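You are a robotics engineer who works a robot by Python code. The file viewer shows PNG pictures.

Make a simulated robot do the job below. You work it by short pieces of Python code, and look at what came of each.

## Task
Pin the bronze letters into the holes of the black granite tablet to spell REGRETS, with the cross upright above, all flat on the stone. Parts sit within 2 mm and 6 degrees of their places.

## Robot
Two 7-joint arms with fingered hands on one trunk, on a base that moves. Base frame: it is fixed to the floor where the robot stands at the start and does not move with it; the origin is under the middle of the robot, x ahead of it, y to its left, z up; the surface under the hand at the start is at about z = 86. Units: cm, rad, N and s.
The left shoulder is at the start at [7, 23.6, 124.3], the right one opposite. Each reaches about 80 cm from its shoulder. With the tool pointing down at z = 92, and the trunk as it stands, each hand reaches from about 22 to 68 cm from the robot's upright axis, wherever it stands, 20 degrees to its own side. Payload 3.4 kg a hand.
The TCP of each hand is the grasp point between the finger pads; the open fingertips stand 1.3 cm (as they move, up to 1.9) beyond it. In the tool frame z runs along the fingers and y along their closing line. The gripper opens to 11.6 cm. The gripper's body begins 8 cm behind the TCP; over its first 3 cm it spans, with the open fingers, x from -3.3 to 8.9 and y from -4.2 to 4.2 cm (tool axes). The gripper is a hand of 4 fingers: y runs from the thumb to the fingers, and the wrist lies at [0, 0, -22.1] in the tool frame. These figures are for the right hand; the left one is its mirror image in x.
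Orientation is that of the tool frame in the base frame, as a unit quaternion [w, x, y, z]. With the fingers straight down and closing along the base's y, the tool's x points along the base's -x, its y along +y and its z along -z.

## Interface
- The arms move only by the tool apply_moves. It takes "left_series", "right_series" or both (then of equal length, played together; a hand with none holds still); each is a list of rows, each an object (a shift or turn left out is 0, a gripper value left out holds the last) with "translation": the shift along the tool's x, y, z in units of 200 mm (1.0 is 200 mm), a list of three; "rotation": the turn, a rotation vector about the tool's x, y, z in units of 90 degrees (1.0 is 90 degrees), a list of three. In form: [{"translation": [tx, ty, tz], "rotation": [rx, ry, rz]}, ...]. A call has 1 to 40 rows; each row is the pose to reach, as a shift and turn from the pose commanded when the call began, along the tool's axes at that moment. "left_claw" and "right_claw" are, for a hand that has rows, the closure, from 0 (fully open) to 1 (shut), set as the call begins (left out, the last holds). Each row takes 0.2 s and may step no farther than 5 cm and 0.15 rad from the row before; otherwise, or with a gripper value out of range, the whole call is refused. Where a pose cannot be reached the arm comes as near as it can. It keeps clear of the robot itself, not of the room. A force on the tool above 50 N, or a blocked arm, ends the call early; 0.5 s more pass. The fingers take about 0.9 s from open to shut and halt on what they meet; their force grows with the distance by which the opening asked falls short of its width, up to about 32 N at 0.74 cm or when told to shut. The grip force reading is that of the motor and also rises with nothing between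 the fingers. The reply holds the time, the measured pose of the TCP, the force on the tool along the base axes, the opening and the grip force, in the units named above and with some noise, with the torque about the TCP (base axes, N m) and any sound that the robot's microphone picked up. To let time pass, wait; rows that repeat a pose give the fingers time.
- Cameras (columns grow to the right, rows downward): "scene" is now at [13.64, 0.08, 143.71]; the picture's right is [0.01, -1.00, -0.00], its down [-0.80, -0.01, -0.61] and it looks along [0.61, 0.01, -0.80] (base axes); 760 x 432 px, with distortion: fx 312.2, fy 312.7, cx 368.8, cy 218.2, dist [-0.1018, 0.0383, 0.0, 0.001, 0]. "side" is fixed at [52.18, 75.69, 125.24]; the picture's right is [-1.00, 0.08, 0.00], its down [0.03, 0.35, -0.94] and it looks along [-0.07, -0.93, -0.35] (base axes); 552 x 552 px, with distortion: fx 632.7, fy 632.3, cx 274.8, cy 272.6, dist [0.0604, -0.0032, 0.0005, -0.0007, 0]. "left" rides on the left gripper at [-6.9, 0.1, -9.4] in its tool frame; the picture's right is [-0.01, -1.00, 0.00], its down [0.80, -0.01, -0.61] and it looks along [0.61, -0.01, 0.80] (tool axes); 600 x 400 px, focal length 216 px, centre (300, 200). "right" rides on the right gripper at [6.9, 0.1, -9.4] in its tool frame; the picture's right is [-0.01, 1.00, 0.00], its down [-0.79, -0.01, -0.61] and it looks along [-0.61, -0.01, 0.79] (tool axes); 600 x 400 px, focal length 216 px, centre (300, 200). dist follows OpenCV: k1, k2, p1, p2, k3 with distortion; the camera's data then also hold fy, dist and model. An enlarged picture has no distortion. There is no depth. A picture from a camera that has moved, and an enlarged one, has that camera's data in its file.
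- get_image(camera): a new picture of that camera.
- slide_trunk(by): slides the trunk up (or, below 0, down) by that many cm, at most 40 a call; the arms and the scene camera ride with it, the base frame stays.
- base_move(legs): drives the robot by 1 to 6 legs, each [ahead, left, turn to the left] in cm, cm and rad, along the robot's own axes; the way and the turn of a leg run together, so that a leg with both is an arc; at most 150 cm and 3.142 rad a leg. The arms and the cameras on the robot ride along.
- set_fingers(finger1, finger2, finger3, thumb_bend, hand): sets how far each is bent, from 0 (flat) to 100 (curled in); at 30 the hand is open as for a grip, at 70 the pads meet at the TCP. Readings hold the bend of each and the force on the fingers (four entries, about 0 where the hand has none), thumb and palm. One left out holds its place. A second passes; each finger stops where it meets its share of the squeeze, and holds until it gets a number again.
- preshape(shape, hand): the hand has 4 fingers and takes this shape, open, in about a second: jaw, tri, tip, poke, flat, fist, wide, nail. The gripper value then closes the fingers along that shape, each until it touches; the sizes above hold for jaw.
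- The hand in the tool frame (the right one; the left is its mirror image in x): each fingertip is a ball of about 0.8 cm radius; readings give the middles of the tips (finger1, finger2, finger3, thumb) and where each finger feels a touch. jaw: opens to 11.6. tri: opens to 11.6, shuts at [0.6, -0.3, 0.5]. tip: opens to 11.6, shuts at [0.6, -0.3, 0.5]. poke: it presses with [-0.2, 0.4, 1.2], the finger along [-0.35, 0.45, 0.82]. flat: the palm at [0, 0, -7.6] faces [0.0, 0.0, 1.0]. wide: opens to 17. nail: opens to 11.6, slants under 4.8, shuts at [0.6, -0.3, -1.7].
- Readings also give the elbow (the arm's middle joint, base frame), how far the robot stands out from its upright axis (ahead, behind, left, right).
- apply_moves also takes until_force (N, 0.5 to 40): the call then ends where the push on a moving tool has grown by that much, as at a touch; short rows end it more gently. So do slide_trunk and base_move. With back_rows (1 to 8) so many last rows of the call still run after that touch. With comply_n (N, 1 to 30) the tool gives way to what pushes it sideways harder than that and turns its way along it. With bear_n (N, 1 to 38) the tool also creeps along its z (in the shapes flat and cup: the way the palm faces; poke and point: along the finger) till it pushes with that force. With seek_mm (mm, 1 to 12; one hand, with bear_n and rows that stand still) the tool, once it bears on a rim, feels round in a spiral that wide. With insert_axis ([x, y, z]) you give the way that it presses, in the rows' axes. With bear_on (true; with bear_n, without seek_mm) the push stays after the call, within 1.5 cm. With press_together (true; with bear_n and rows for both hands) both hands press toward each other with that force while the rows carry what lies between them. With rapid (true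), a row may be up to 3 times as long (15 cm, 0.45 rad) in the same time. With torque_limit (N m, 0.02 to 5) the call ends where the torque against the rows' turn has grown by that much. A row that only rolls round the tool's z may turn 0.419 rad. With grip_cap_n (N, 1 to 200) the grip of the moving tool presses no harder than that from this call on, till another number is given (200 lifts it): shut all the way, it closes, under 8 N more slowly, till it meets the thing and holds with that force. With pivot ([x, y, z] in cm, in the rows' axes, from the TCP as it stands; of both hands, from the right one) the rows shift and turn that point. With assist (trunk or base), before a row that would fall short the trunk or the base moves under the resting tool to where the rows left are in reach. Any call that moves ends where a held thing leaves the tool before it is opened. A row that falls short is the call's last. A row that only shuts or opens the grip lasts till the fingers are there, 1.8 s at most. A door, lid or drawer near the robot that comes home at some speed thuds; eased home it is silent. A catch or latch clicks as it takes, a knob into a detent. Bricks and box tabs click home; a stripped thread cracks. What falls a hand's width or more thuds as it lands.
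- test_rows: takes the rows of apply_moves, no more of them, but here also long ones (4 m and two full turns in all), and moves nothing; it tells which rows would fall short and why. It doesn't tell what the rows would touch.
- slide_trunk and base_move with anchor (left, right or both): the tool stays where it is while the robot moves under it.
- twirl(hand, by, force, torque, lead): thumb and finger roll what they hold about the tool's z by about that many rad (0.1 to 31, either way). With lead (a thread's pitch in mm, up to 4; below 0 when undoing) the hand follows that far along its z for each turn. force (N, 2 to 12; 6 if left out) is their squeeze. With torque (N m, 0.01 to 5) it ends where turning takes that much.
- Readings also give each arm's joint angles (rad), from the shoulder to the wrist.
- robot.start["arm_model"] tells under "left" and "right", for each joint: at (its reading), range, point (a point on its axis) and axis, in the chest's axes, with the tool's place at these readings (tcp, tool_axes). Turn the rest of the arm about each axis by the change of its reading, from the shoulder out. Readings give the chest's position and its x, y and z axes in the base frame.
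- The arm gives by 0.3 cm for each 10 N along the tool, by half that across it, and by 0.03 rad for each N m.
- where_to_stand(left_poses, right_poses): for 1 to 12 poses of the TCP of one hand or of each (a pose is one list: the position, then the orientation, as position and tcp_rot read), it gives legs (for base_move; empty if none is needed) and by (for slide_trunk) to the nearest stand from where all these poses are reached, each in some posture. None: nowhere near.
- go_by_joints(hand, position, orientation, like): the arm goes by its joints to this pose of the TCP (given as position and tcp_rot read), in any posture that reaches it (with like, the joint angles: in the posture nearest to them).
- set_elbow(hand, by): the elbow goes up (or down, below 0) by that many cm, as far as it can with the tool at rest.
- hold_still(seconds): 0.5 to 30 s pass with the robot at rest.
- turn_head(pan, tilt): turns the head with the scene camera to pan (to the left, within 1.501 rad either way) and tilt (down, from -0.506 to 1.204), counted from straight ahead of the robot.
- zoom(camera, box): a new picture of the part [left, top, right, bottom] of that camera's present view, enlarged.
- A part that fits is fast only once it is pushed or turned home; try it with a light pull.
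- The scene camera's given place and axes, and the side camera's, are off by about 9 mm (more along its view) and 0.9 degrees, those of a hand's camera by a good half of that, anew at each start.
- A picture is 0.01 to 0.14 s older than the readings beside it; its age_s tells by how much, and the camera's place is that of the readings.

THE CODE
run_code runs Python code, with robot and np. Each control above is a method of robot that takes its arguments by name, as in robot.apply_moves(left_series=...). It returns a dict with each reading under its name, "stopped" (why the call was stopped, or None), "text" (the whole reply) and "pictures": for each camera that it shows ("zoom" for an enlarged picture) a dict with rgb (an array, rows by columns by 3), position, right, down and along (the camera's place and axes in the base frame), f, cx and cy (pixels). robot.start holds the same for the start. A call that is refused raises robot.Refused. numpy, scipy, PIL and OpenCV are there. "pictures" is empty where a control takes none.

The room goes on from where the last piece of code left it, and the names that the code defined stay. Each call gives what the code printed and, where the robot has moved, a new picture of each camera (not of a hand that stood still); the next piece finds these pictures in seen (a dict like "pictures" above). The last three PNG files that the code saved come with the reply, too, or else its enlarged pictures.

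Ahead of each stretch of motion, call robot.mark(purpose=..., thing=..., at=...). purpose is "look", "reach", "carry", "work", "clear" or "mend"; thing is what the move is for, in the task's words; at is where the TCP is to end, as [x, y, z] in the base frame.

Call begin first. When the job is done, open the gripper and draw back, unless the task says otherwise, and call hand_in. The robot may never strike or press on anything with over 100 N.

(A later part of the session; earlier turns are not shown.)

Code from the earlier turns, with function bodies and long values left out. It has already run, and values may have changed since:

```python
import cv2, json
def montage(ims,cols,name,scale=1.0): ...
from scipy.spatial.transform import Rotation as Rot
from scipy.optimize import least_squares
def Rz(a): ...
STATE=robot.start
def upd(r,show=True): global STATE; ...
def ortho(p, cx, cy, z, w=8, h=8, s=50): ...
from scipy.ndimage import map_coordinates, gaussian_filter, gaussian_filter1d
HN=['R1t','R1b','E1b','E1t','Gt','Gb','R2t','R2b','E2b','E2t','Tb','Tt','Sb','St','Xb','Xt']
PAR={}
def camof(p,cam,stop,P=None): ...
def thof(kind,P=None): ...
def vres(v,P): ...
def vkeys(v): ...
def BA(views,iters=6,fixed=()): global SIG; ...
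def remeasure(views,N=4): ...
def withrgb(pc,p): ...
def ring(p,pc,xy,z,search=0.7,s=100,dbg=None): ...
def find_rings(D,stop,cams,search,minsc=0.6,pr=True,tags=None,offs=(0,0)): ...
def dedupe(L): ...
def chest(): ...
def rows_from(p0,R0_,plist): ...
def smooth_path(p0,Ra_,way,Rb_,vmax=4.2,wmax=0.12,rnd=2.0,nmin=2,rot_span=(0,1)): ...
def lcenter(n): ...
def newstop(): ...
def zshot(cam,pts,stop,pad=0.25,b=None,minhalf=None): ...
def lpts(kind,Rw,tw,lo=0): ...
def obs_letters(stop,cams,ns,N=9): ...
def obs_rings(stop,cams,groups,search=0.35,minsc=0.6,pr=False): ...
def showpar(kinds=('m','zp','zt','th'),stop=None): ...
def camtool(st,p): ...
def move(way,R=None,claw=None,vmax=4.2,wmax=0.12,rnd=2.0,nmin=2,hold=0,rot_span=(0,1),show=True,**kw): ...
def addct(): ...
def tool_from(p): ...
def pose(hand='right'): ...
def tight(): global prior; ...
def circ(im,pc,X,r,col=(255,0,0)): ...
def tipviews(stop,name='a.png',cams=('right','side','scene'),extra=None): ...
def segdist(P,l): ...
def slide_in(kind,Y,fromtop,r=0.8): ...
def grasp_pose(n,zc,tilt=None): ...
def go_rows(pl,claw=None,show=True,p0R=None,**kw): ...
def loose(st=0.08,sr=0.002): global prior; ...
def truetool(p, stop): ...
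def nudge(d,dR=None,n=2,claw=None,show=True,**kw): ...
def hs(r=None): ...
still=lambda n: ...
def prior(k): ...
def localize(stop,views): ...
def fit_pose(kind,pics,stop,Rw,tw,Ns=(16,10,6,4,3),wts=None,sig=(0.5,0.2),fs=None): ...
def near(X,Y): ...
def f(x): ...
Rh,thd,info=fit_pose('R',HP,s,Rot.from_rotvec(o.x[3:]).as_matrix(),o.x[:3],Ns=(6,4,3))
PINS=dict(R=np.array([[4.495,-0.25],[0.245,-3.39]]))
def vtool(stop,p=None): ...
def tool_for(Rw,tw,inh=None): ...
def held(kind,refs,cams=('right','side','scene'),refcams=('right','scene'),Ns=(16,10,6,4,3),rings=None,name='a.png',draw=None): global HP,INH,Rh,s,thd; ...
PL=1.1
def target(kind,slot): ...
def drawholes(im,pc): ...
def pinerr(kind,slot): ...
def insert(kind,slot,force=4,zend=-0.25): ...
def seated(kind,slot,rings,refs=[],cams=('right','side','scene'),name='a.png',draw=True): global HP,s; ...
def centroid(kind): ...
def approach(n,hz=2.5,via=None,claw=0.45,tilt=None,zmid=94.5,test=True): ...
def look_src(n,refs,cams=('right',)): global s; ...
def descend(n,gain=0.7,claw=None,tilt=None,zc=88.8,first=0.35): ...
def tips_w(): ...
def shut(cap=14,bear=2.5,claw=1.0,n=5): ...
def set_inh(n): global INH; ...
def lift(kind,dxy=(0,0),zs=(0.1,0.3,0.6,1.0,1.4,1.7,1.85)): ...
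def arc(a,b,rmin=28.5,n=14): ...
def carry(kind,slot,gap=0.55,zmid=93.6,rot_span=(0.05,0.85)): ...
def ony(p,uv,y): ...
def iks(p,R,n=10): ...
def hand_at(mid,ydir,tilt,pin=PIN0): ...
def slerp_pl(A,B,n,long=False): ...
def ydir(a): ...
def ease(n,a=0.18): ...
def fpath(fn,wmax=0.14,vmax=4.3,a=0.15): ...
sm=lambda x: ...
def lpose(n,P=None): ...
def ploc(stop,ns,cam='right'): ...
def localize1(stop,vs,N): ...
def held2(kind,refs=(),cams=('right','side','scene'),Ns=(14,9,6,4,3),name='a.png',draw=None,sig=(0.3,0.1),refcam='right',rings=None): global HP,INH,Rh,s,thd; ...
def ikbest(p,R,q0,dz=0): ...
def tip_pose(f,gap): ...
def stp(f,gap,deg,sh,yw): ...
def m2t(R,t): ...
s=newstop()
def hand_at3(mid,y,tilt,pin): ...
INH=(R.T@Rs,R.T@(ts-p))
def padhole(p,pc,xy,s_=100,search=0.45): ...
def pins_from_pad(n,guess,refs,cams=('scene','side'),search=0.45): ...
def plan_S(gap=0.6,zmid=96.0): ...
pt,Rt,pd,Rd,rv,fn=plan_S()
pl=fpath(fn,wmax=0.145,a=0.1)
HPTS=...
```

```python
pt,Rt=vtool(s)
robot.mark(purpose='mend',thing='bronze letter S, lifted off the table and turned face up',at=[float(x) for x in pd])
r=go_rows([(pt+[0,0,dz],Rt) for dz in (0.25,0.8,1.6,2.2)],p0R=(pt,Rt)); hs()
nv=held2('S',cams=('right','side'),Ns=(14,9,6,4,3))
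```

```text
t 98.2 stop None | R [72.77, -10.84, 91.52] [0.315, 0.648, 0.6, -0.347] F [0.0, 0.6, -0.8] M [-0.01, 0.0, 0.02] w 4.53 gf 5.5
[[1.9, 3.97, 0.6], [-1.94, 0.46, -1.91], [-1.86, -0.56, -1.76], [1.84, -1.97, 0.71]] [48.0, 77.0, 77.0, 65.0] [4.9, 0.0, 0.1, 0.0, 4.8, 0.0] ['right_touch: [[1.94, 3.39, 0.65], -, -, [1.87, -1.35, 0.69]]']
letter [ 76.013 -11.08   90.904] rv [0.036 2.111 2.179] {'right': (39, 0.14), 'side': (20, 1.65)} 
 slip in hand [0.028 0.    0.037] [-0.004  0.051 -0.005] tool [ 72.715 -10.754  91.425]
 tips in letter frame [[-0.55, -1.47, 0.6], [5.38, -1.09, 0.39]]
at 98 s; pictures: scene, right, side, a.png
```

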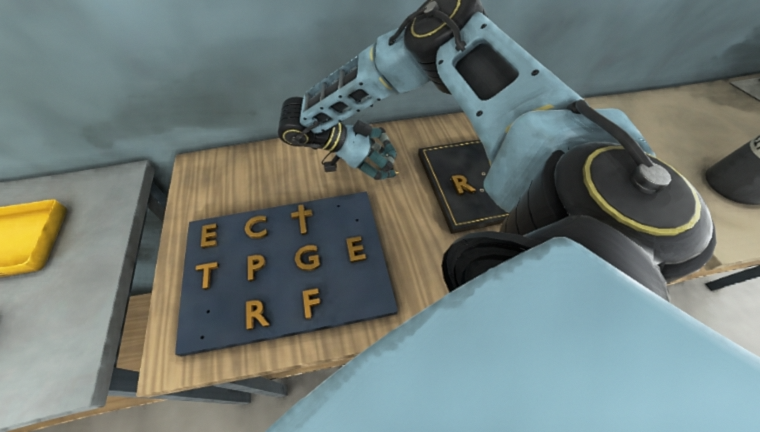

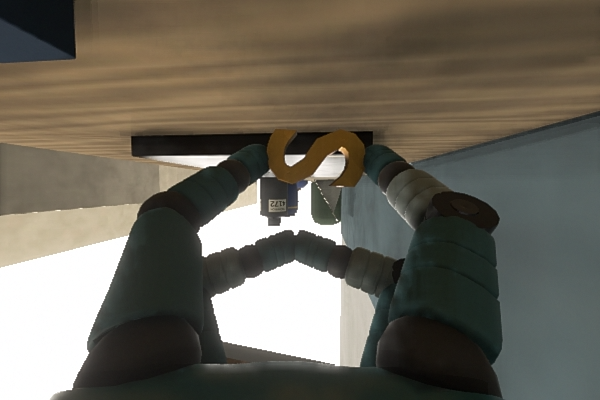

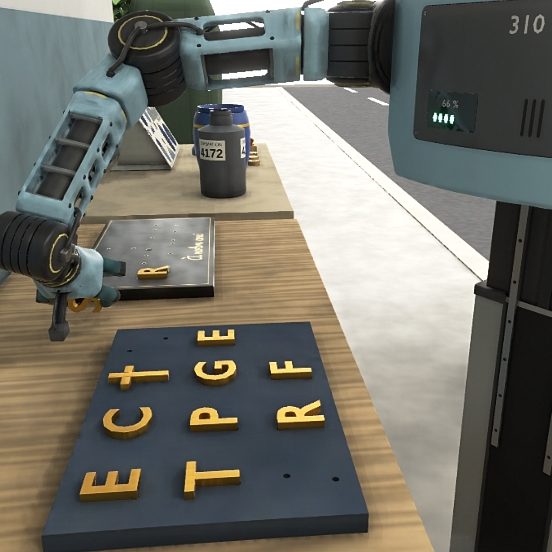

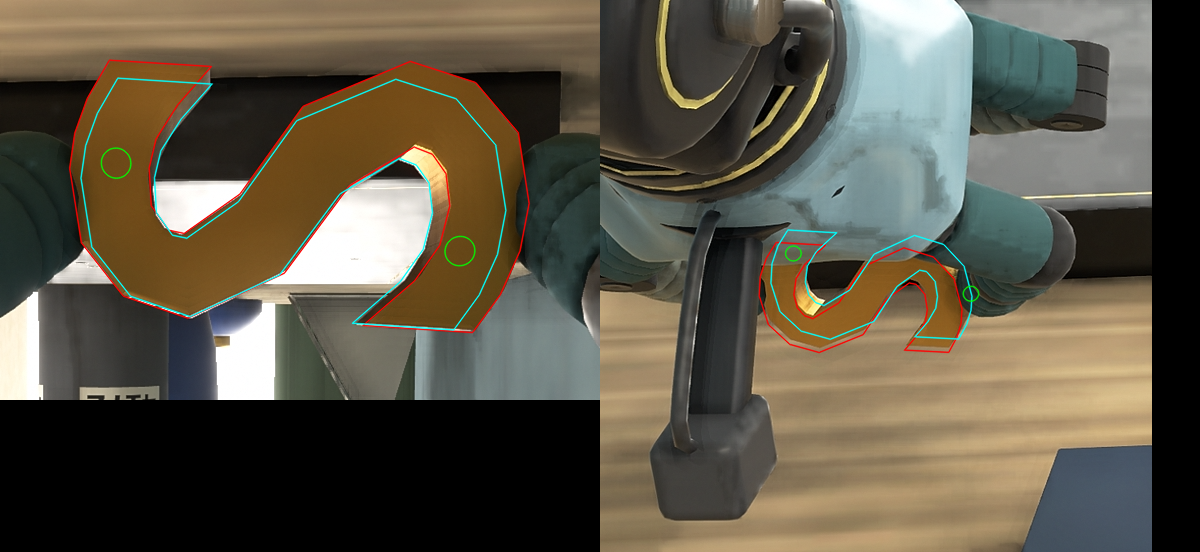

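```python
def plan_S(gap=0.7,zmid=95.5):
    pt,Rt=vtool(s); Rg_,tg_=target('S','S'); pd,Rd=tool_for(Rg_,tg_+[0,0,PL+gap])
    rv=Rot.from_matrix(Rt.T@Rd).as_rotvec()
    if rv[2]<0: rv=rv-2*np.pi*rv/np.linalg.norm(rv)
    cen=INH[0]@np.r_[2.41,-1.4,0.44]+INH[1]
    c0=pt+Rt@cen; c1=pd+Rd@cen
    def fn(f):
        R=Rt@Rot.from_rotvec(rv*f).as_matrix()
        c=c0+(c1-c0)*sm((f-0.04)/0.9)
        up=1-(1-min(1,f/0.28))**2; dn=sm((f-0.68)/0.32)
        c[2]=c0[2]+(zmid-c0[2])*up+(c1[2]-zmid)*dn
        return c-R@cen,R
    return pt,Rt,pd,Rd,rv,fn
pt,Rt,pd,Rd,rv,fn=plan_S()
pl=fpath(fn,wmax=0.146,a=0.09); print(len(pl))
t=robot.test_rows(right_series=rows_from(pt,Rt,pl))['text']; print(t[:300])
print([ (HPTS@R.T+p)[:,2].min().round(1) for p,R in pl])
if t.startswith('every row'):
    robot.mark(purpose='carry',thing='bronze letter S',at=[float(x) for x in pd])
    r=go_rows(pl,p0R=(pt,Rt)); hs(); print(r['right_elbow'],r['right_joint angles'])
    nv=held2('S',cams=('right','side'),Ns=(24,16,9,6,4,3),rings=[['St'],['Sb'],['Tt'],['Tb'],['E2t'],['E2b']],draw=drawholes,sig=(0.3,0.25))
    E=pinerr('S','S')
```

```text
23
every row is in reach
right fingertips at the last pose, as now bent (base frame): [[63.1, -55.6, 90.4], [66.3, -50.8, 90.4], [67.2, -50.8, 90.3], [69.1, -55.2, 90.2]]
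[np.float64(88.2), np.float64(89.5), np.float64(91.1), np.float64(92.5), np.float64(93.3), np.float64(93.6), np.float64(93.5), np.float64(93.3), np.float64(93.2), np.float64(93.1), np.float64(93.0), np.float64(93.0), np.float64(93.0), np.float64(93.1), np.float64(93.2), np.float64(93.1), np.float64(92.6), np.float64(91.8), np.float64(90.9), np.float64(90.1), np.float64(89.6), np.float64(89.5), np.float64(89.6)]
t 103.3 stop None | R [66.87, -53.48, 89.67] [0.194, 0.706, -0.651, 0.198] F [0.2, 0.5, -0.4] M [0.04, -0.01, -0.01] w 4.46 gf 4.8
[[1.9, 3.97, 0.6], [-1.94, 0.46, -1.91], [-1.86, -0.56, -1.76], [1.84, -1.97, 0.71]] [48.0, 77.0, 77.0, 65.0] [4.9, 0.0, 0.0, 0.0, 4.8, 0.1] ['right_touch: [[1.86, 3.36, 0.57], -, -, [1.9, -1.37, 0.68]]']
[37.3, -39.65, 118.37] [1.915, 2.201, -2.157, 1.525, -2.353, 1.297, 0.113]
rings ['Tt', 'E2t', 'E2b']
loc right [0.0417, 0.0144, -0.0281, -0.0003, 0.0004, -0.0001] rms 0.688
letter [ 63.705 -54.21   89.741] rv [ 0.049 -0.009  0.012] {'right': (63, 0.28), 'side': (40, 0.75)} 
 slip in hand [ 0.035 -0.029 -0.028] [ 0.016 -0.05   0.008] tool [ 66.939 -53.473  89.685]
 tips in letter frame [[-0.58, -1.45, 0.6], [5.34, -1.09, 0.29]]
pin tips - holes [[-0.033, -0.1, 0.584], [-0.021, -0.109, 0.581]]
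at 103 s; pictures: scene, right, side, a.png
```

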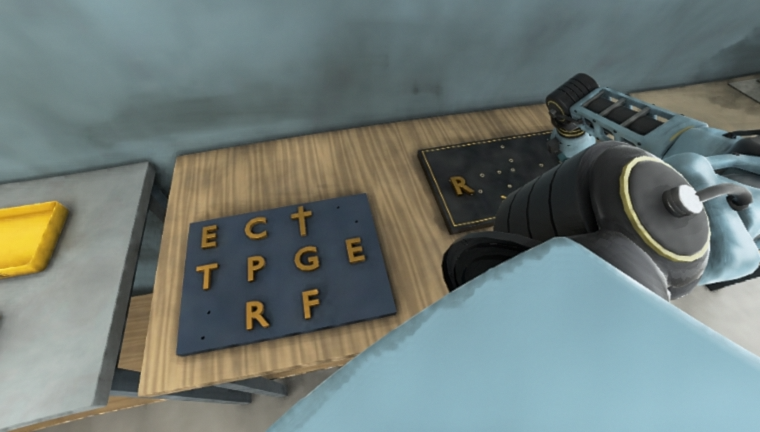

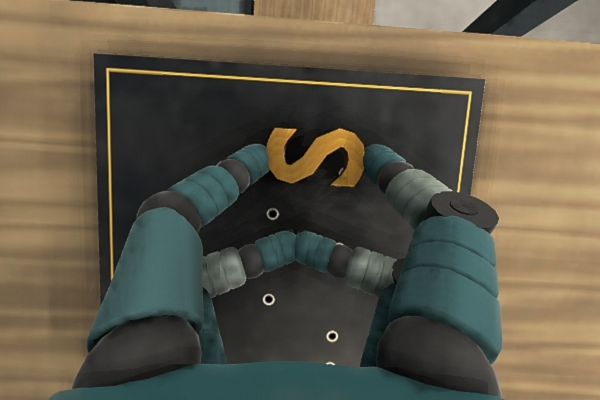

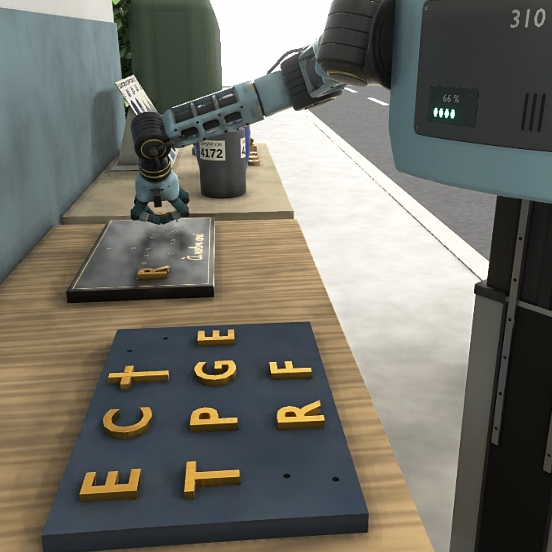

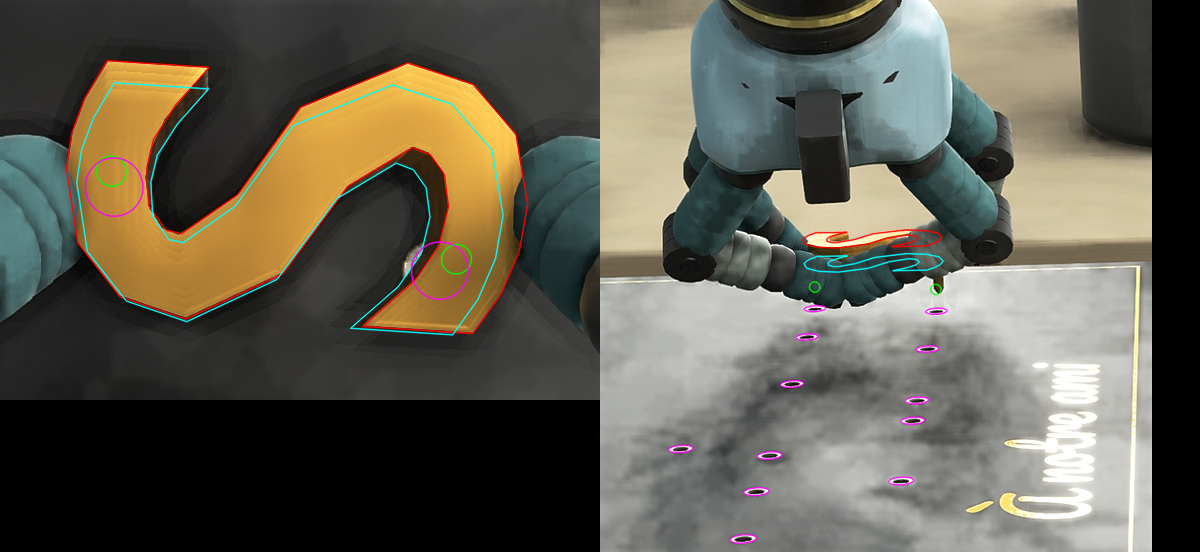

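```python
for v in nv: print(v['h'],np.round(vres(v,PAR),2))
print({h:PAR['H',h].round(3).tolist() for h in HN})
ims=[]
for h in ['Sb','Tt','E2t','E2b','R2b','Tb']:
    X=np.r_[PAR['H',h],PAR['zt',]]; p=zshot('right',[X+[.8,.8,0],X-[.8,.8,0]],s)
    if p is None: continue
    im=np.array(p['rgb']).astype(np.uint8).copy(); drawholes(im,camof(p,'right',s)); ims.append(im)
montage(ims,3,'a.png')
```

```text
Tt [14.69 -0.04]
E2t [12.16  4.11]
E2b [15.48  9.98]
{'R1t': [67.816, -23.524], 'R1b': [63.611, -26.716], 'E1b': [63.645, -28.916], 'E1t': [67.934, -31.16], 'Gt': [68.059, -35.514], 'Gb': [63.728, -36.124], 'R2t': [68.059, -39.055], 'R2b': [63.849, -42.249], 'E2b': [63.886, -44.445], 'E2t': [68.181, -46.697], 'Tb': [63.985, -50.36], 'Tt': [68.265, -52.246], 'Sb': [64.024, -55.053], 'St': [68.355, -55.81], 'Xb': [70.941, -39.993], 'Xt': [75.543, -39.932]}
at 103 s; pictures: a.png
```

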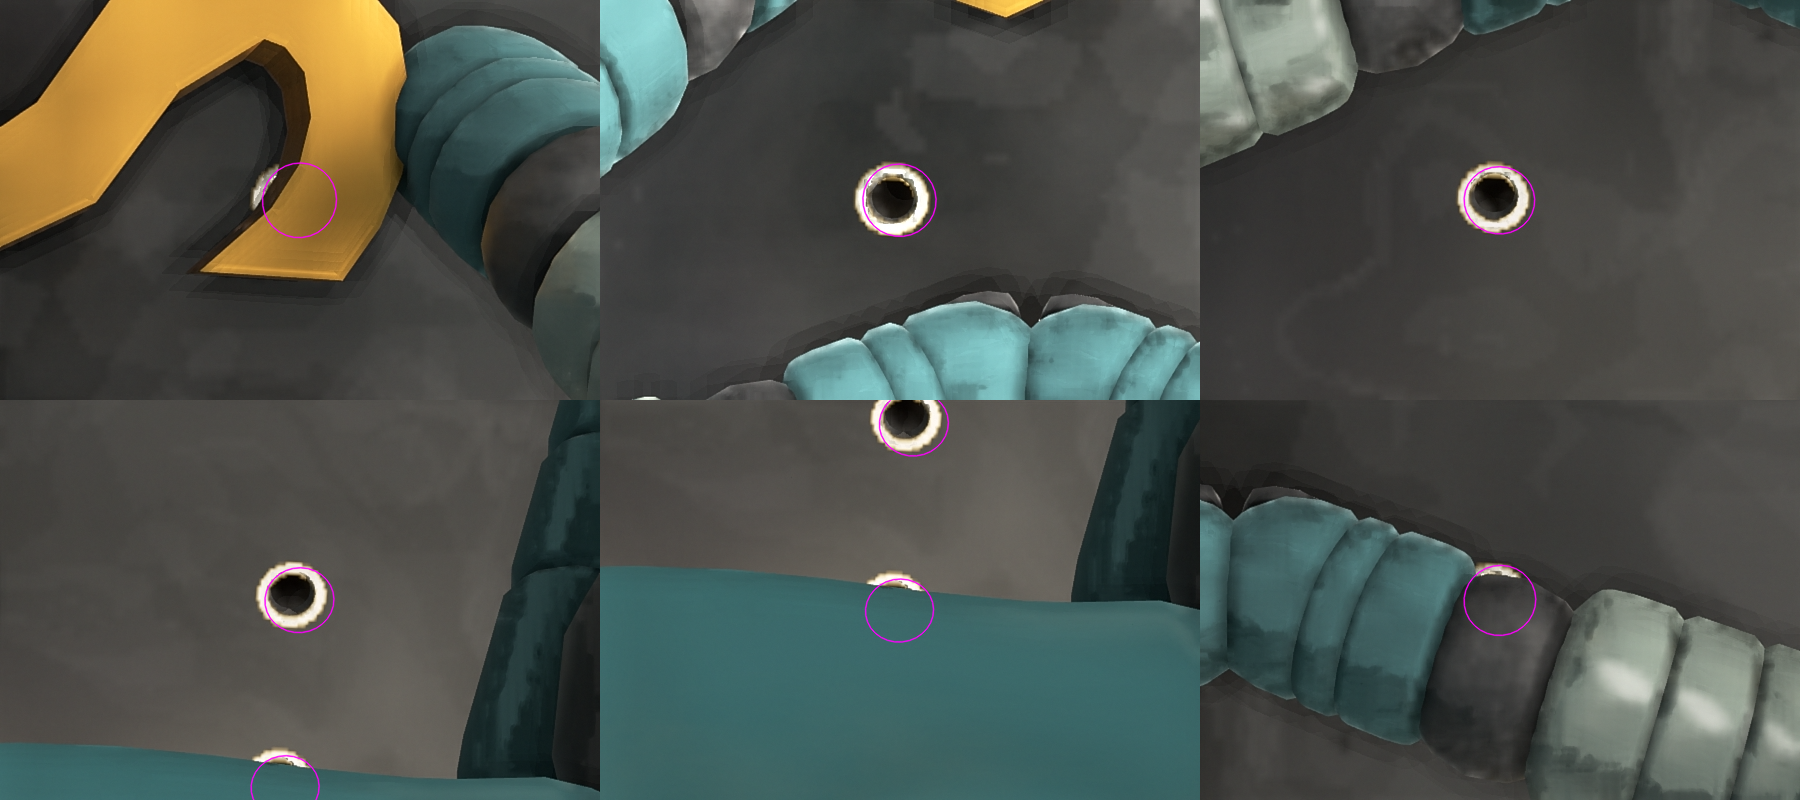

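```python
_localize=localize
def localize(stop,views):
    for cam in set(v['cam'] for v in views):
        if cam=='side': continue
        rs=[v for v in views if v['cam']==cam and 'h' in v]; ls=[v for v in views if v['cam']==cam and 'M' in v]
        if not rs: _localize(stop,ls); continue
        PAR.setdefault(('s',cam,stop),np.zeros(6)); m,sg=prior(('s',cam,stop))
        for N in ((0,6,3) if ls else (0,)):
            if N: remeasure(ls,N)
            def f(x):
                PAR['s',cam,stop]=x; r=[vres(v,PAR)/3.0 for v in rs]
                if N: r+=[(lambda q:np.sign(q)*np.sqrt(np.log1p((q/0.4)**2))*0.4)(vres(v,PAR)) for v in ls if len(v['M'])]
                return np.concatenate(r+[x/sg])
            o=least_squares(f,PAR['s',cam,stop].copy(),x_scale=sg); PAR['s',cam,stop]=o.x
        print('loc',cam,o.x.round(4).tolist(),'ring res px',[(v['h'],(vres(v,PAR)/2).round(1).tolist()) for v in rs])
print(prior(('s','right',s)))
nv=held2('S',cams=('right','side'),Ns=(9,6,4,3),rings=[['Tt'],['E2t'],['E2b']],draw=drawholes,sig=(0.3,0.25),name='b.png')
E=pinerr('S','S')
X=np.r_[PAR['H','Sb'],PAR['zt',]]; p=zshot('right',[X+[.8,.8,0],X-[.8,.8,0]],s); pc=camof(p,'right',s)
im=ortho(withrgb(pc,p),X[0],X[1],X[2],1.6,1.6,400).astype(np.uint8).copy(); cv2.circle(im,(320,320),int(.385*400),(255,0,255),1)
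X=np.r_[PAR['H','Tt'],PAR['zt',]]; p=zshot('right',[X+[.8,.8,0],X-[.8,.8,0]],s); pc=camof(p,'right',s)
im2=ortho(withrgb(pc,p),X[0],X[1],X[2],1.6,1.6,400).astype(np.uint8).copy(); cv2.circle(im2,(320,320),int(.385*400),(255,0,255),1)
montage([im,im2],2,'a.png')
```

```text
(array([0., 0., 0., 0., 0., 0.]), array([0.08 , 0.08 , 0.08 , 0.002, 0.002, 0.002]))
rings ['Tt', 'E2t', 'E2b']
loc right [0.1089, 0.0081, -0.0852, -0.0008, 0.0012, 0.0006] ring res px [('Tt', [0.4, -0.4]), ('E2t', [-0.1, -0.5]), ('E2b', [0.1, 1.0])]
letter [ 63.626 -54.222  89.793] rv [0.041 0.002 0.009] {'right': (63, 0.13), 'side': (39, 0.1)} 
 slip in hand [-0.008  0.001  0.022] [-0.01   0.007 -0.004] tool [ 66.862 -53.483  89.742]
 tips in letter frame [[-0.58, -1.46, 0.59], [5.34, -1.08, 0.34]]
pin tips - holes [[-0.13, -0.134, 0.597], [-0.116, -0.13, 0.637]]
at 103 s; pictures: b.png, a.png
```

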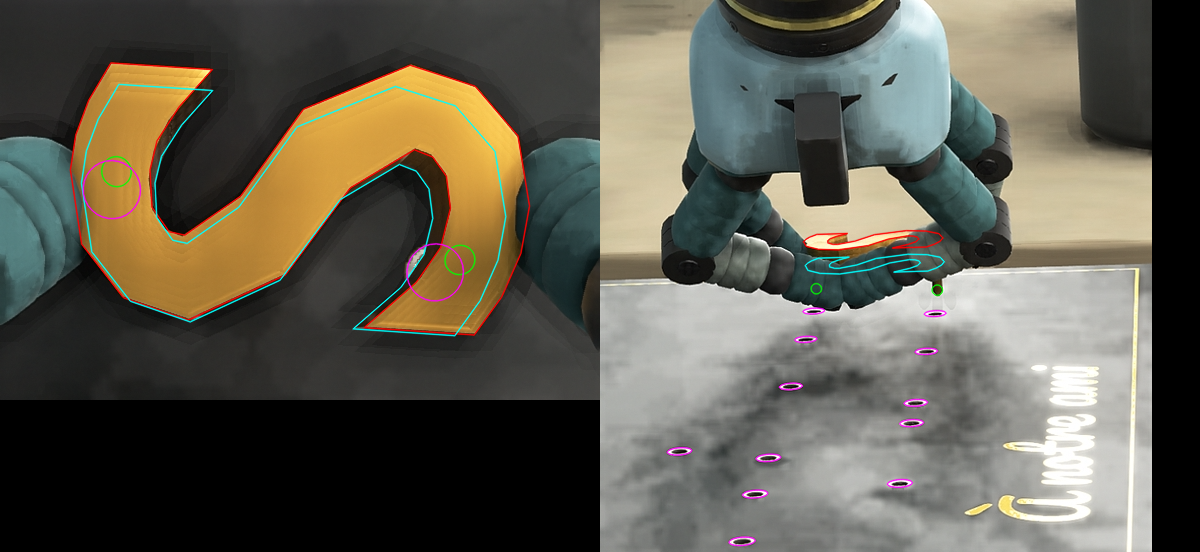

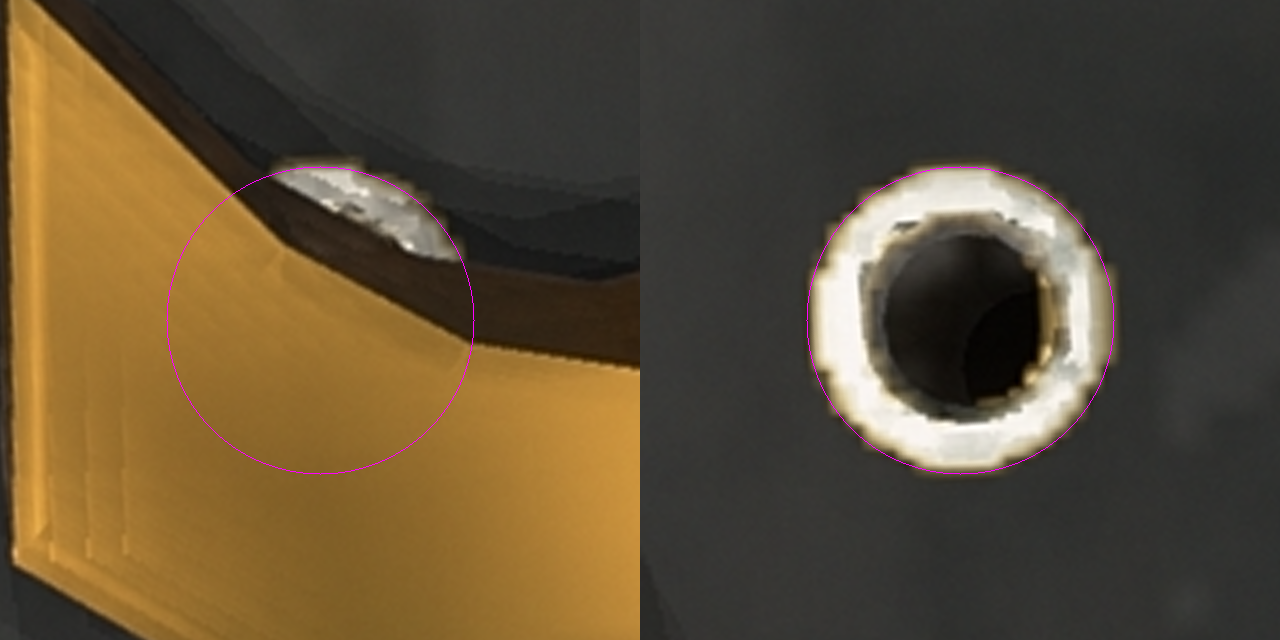

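```python
def aim(kind,slot,h,roll=0.0,dxy=(0,0)):
    """tool pose that puts the pin tips h above (below) the holes, letter rolled by `roll` about its up axis"""
    Rg_,tg_=target(kind,slot); m=np.r_[PINS[kind].mean(0),-PL]; tip=Rg_@m+tg_+[dxy[0],dxy[1],PL+h]
    R=Rg_@Rot.from_rotvec([roll,0,0]).as_matrix()
    return tool_for(R,tip-R@m)
pt,Rt=vtool(s); pd,Rd=aim('S','S',0.2,roll=0.025,dxy=(0,-0.03))
print(pd-pt,Rot.from_matrix(Rd@Rt.T).as_rotvec())
robot.mark(purpose='carry',thing='bronze letter S',at=[float(x) for x in pd])
r=go_rows(slerp_pl((pt,Rt),(pd,Rd),2),p0R=(pt,Rt)); hs()
nv=held2('S',cams=('right','side'),Ns=(12,9,6,4,3),rings=[['Tt'],['E2t'],['E2b']],draw=drawholes,sig=(0.3,0.25))
E=pinerr('S','S')
```

```text
[ 0.118  0.121 -0.449] [-0.016 -0.002  0.001]
t 104.2 stop None | R [67.18, -53.28, 89.38] [0.195, 0.705, -0.651, 0.202] F [0.6, -1.0, -1.1] M [-0.02, 0.01, -0.02] w 4.46 gf 4.7
[[1.9, 3.97, 0.6], [-1.94, 0.46, -1.91], [-1.86, -0.56, -1.76], [1.84, -1.97, 0.71]] [48.0, 77.0, 77.0, 65.0] [4.9, 0.0, 0.0, 0.0, 4.8, 0.0] ['right_touch: [[1.89, 3.41, 0.63], -, -, [1.87, -1.42, 0.68]]']
rings ['Tt', 'E2t', 'E2b']
loc right [0.1184, -0.0249, -0.0337, -0.0001, 0.0012, -0.0001] ring res px [('Tt', [0.2, -0.1]), ('E2t', [-0.0, -0.4]), ('E2b', [0.3, 0.5])]
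letter [ 63.766 -54.137  89.392] rv [ 0.031 -0.002  0.009] {'right': (63, 0.17), 'side': (38, 0.07)} 
 slip in hand [-0.001  0.     0.001] [-0.001 -0.    -0.001] tool [ 67.003 -53.398  89.349]
 tips in letter frame [[-0.58, -1.46, 0.59], [5.35, -1.08, 0.35]]
pin tips - holes [[0.015, -0.058, 0.232], [0.029, -0.056, 0.247]]
at 104 s; pictures: scene, right, side, a.png
```

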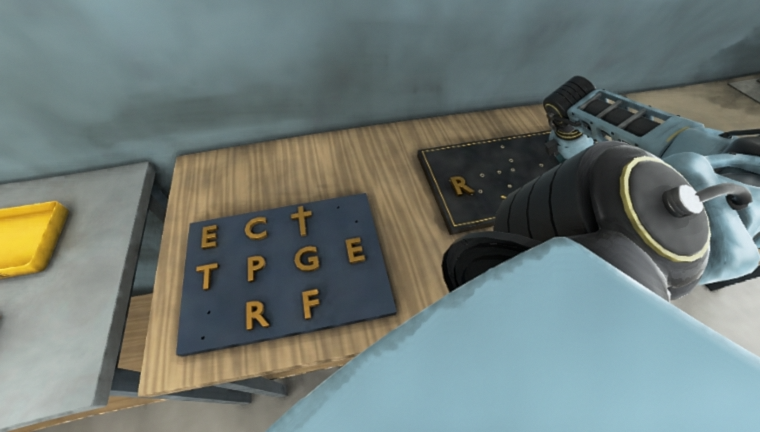

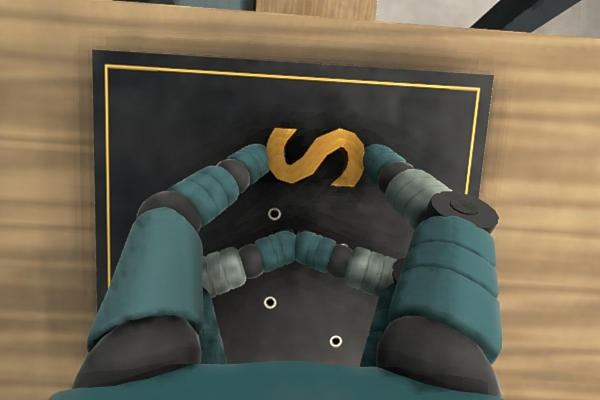

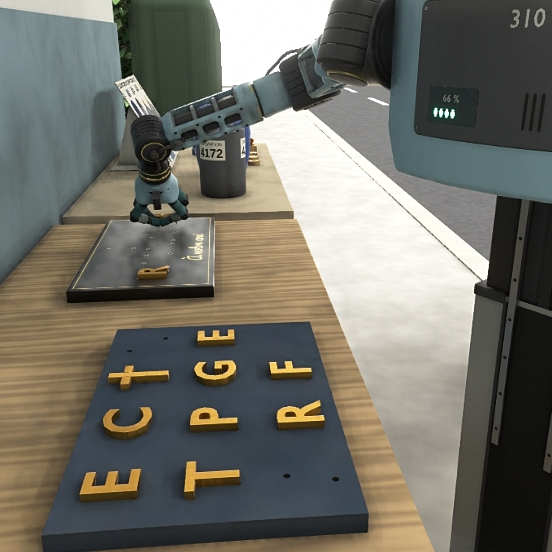

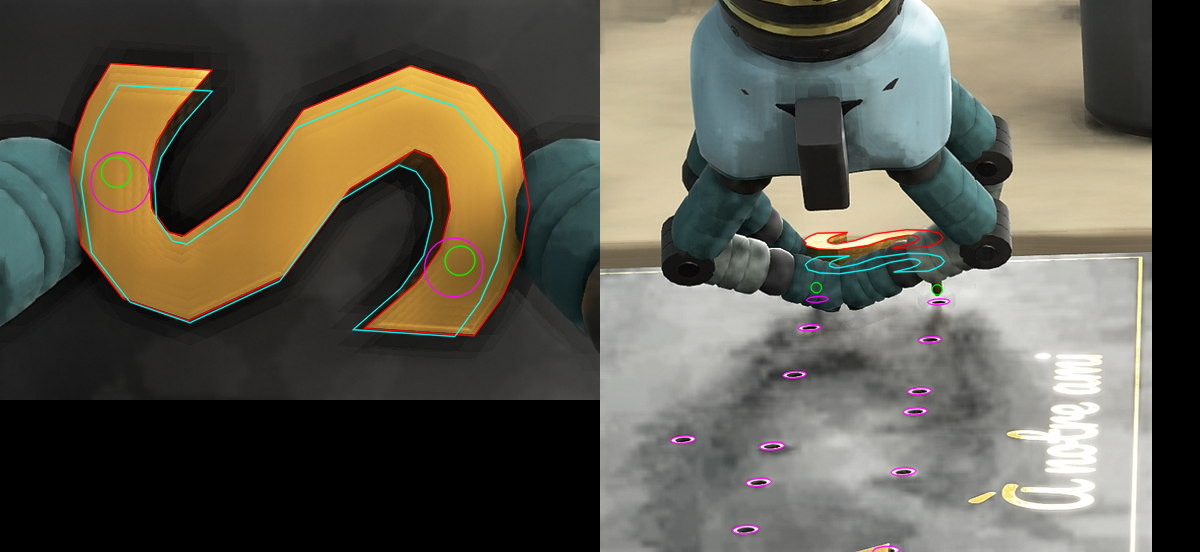

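```python
def push_in(kind,slot,E,gain=0.8,force=3.5,depth=1.25,drot=None):
    pt,Rt=vtool(s); e=E.mean(0); h=e[2]
    zs=[-min(0.08,h/2)]+list(-np.arange(h+0.02,h+0.4,0.13))+list(-np.arange(h+0.5,h+depth,0.13))
    tipm=Rh@np.r_[PINS[kind].mean(0),-PL]+thd; pl=[]
    for i,z in enumerate(zs):
        dR=np.eye(3) if drot is None else Rot.from_rotvec(np.array(drot)*min(1,(i+1)/1)).as_matrix()
        pl.append((tipm+dR@(pt-tipm)+np.r_[-e[:2]*gain,z],dR@Rt))
    robot.mark(purpose='work',thing='bronze '+('cross' if kind=='X' else 'letter '+kind)+', pins into the tablet holes',at=[float(x) for x in pl[-1][0]])
    r=go_rows(pl,p0R=(pt,Rt),until_force=force); hs(); return r
r=push_in('S','S',E,drot=(-0.008,0,0))
nv=held2('S',cams=('right','side'),Ns=(12,9,6,4,3),rings=[['Tt'],['E2t'],['E2b']],draw=drawholes,sig=(0.3,0.25))
E=pinerr('S','S')
```

```text
t 106.2 stop stopped in row 8 (right hand): the force on the tool changed by as much as was asked; the commanded pose now lies on the row's line, as far along as the tool got | R [67.03, -53.07, 88.52] [0.199, 0.705, -0.649, 0.206] F [0.6, 0.5, 0.7] M [0.04, 0.01, 0.04] w 4.46 gf 5.1
[[1.9, 3.97, 0.6], [-1.94, 0.46, -1.91], [-1.86, -0.56, -1.76], [1.84, -1.97, 0.71]] [48.0, 77.0, 77.0, 65.0] [4.7, 0.0, 0.0, 0.0, 5.7, 0.2] ['right_touch: [[1.95, 3.44, 0.68], -, -, [1.9, -1.48, 0.83]]']
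rings ['Tt', 'E2t', 'E2b']
loc right [0.0786, 0.0475, -0.0024, -0.0005, 0.0008, 0.0003] ring res px [('Tt', [0.4, 0.3]), ('E2t', [-0.2, -0.4]), ('E2b', [0.0, 0.3])]
letter [ 63.689 -53.987  88.573] rv [-0.015 -0.005  0.011] {'right': (71, 0.21), 'side': (4, 0.4)} 
 slip in hand [ 0.014 -0.007  0.004] [0.002 0.038 0.   ] tool [ 66.918 -53.212  88.578]
 tips in letter frame [[-0.59, -1.44, 0.6], [5.34, -1.06, 0.34]]
pin tips - holes [[-0.055, 0.049, -0.492], [-0.043, 0.043, -0.526]]
at 106 s; pictures: scene, right, side, a.png
```

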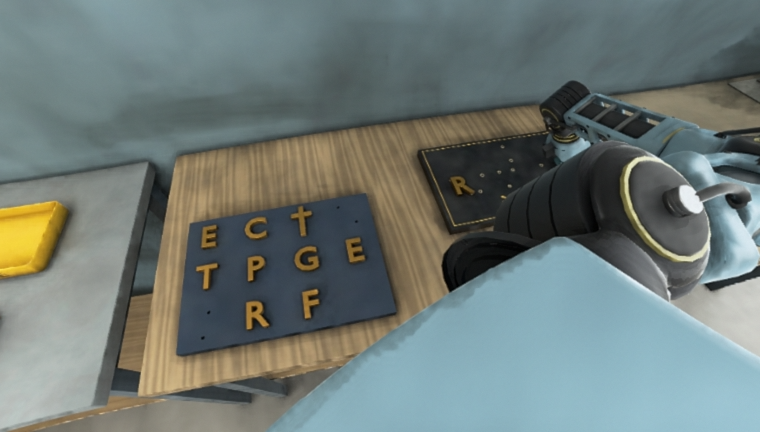

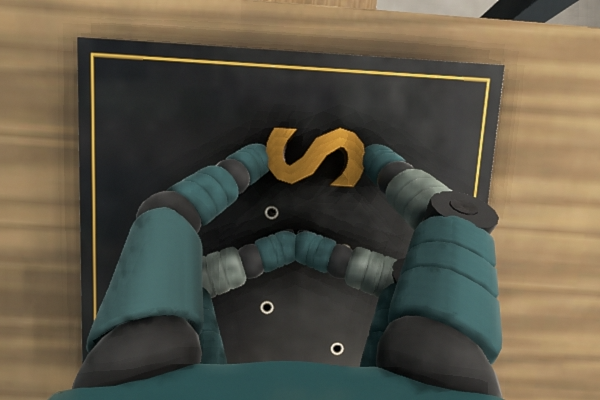

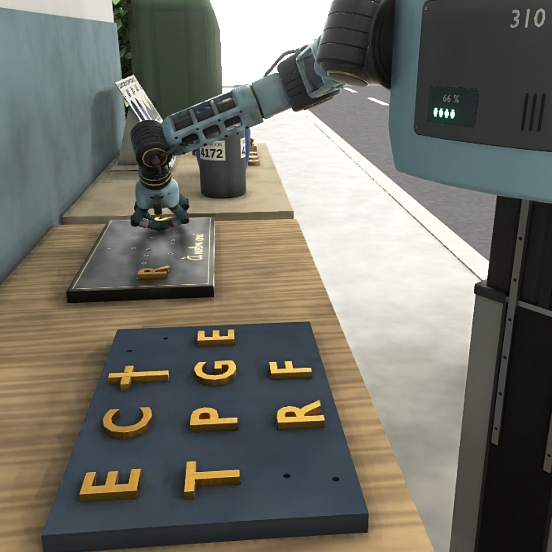

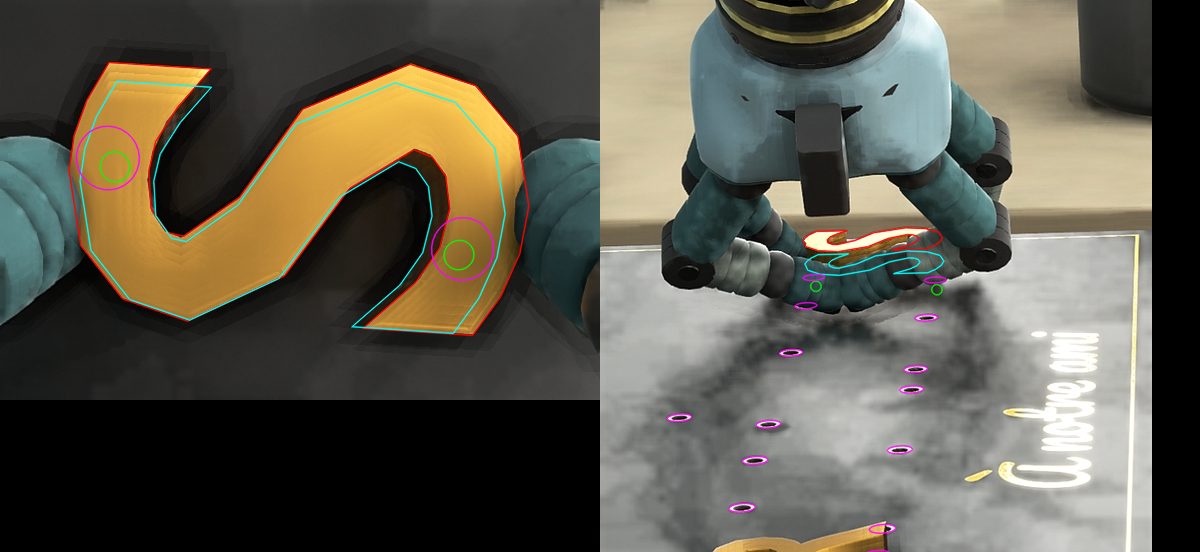

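```python
pt,Rt=vtool(s)
robot.mark(purpose='clear',thing='bronze letter S',at=[float(x) for x in pt])
r=upd(robot.set_fingers(finger1=44,thumb_bend=55,hand='right')); hs()
R_,t_,nv=seated('S','S',[['Tt'],['E2t'],['E2b']],cams=('right','side'))
```

```text
t 107.3 stop None | R [67.07, -53.28, 88.57] [0.199, 0.705, -0.649, 0.204] F [-0.1, 0.0, -0.2] M [0.0, -0.03, 0.02] w 6.17 gf 0.1
[[1.93, 4.65, 0.53], [-1.94, 0.46, -1.91], [-1.86, -0.56, -1.76], [1.91, -3.07, 0.54]] [44.0, 77.0, 77.0, 55.0] [0.0, 0.0, 0.1, 0.0, 0.0, 0.0] []
rings [('right', 'Tt'), ('right', 'E2t'), ('right', 'E2b')]
loc right [0.162, -0.0281, 0.0106, -0.0, 0.0016, 0.0004] ring res px [('Tt', [0.6, 0.2]), ('E2t', [-0.2, -0.8]), ('E2b', [0.1, 0.6])]
off target [-0.032  0.048  0.012] rv [ 0.008 -0.006 -0.006] {'right': (72, 0.13), 'side': (20, 0.71)} corner heights [ 0.02  0.03  0.02  0.    0.01  0.01  0.   -0.    0.03  0.02  0.01]
at 107 s; pictures: scene, right, side, a.png
```

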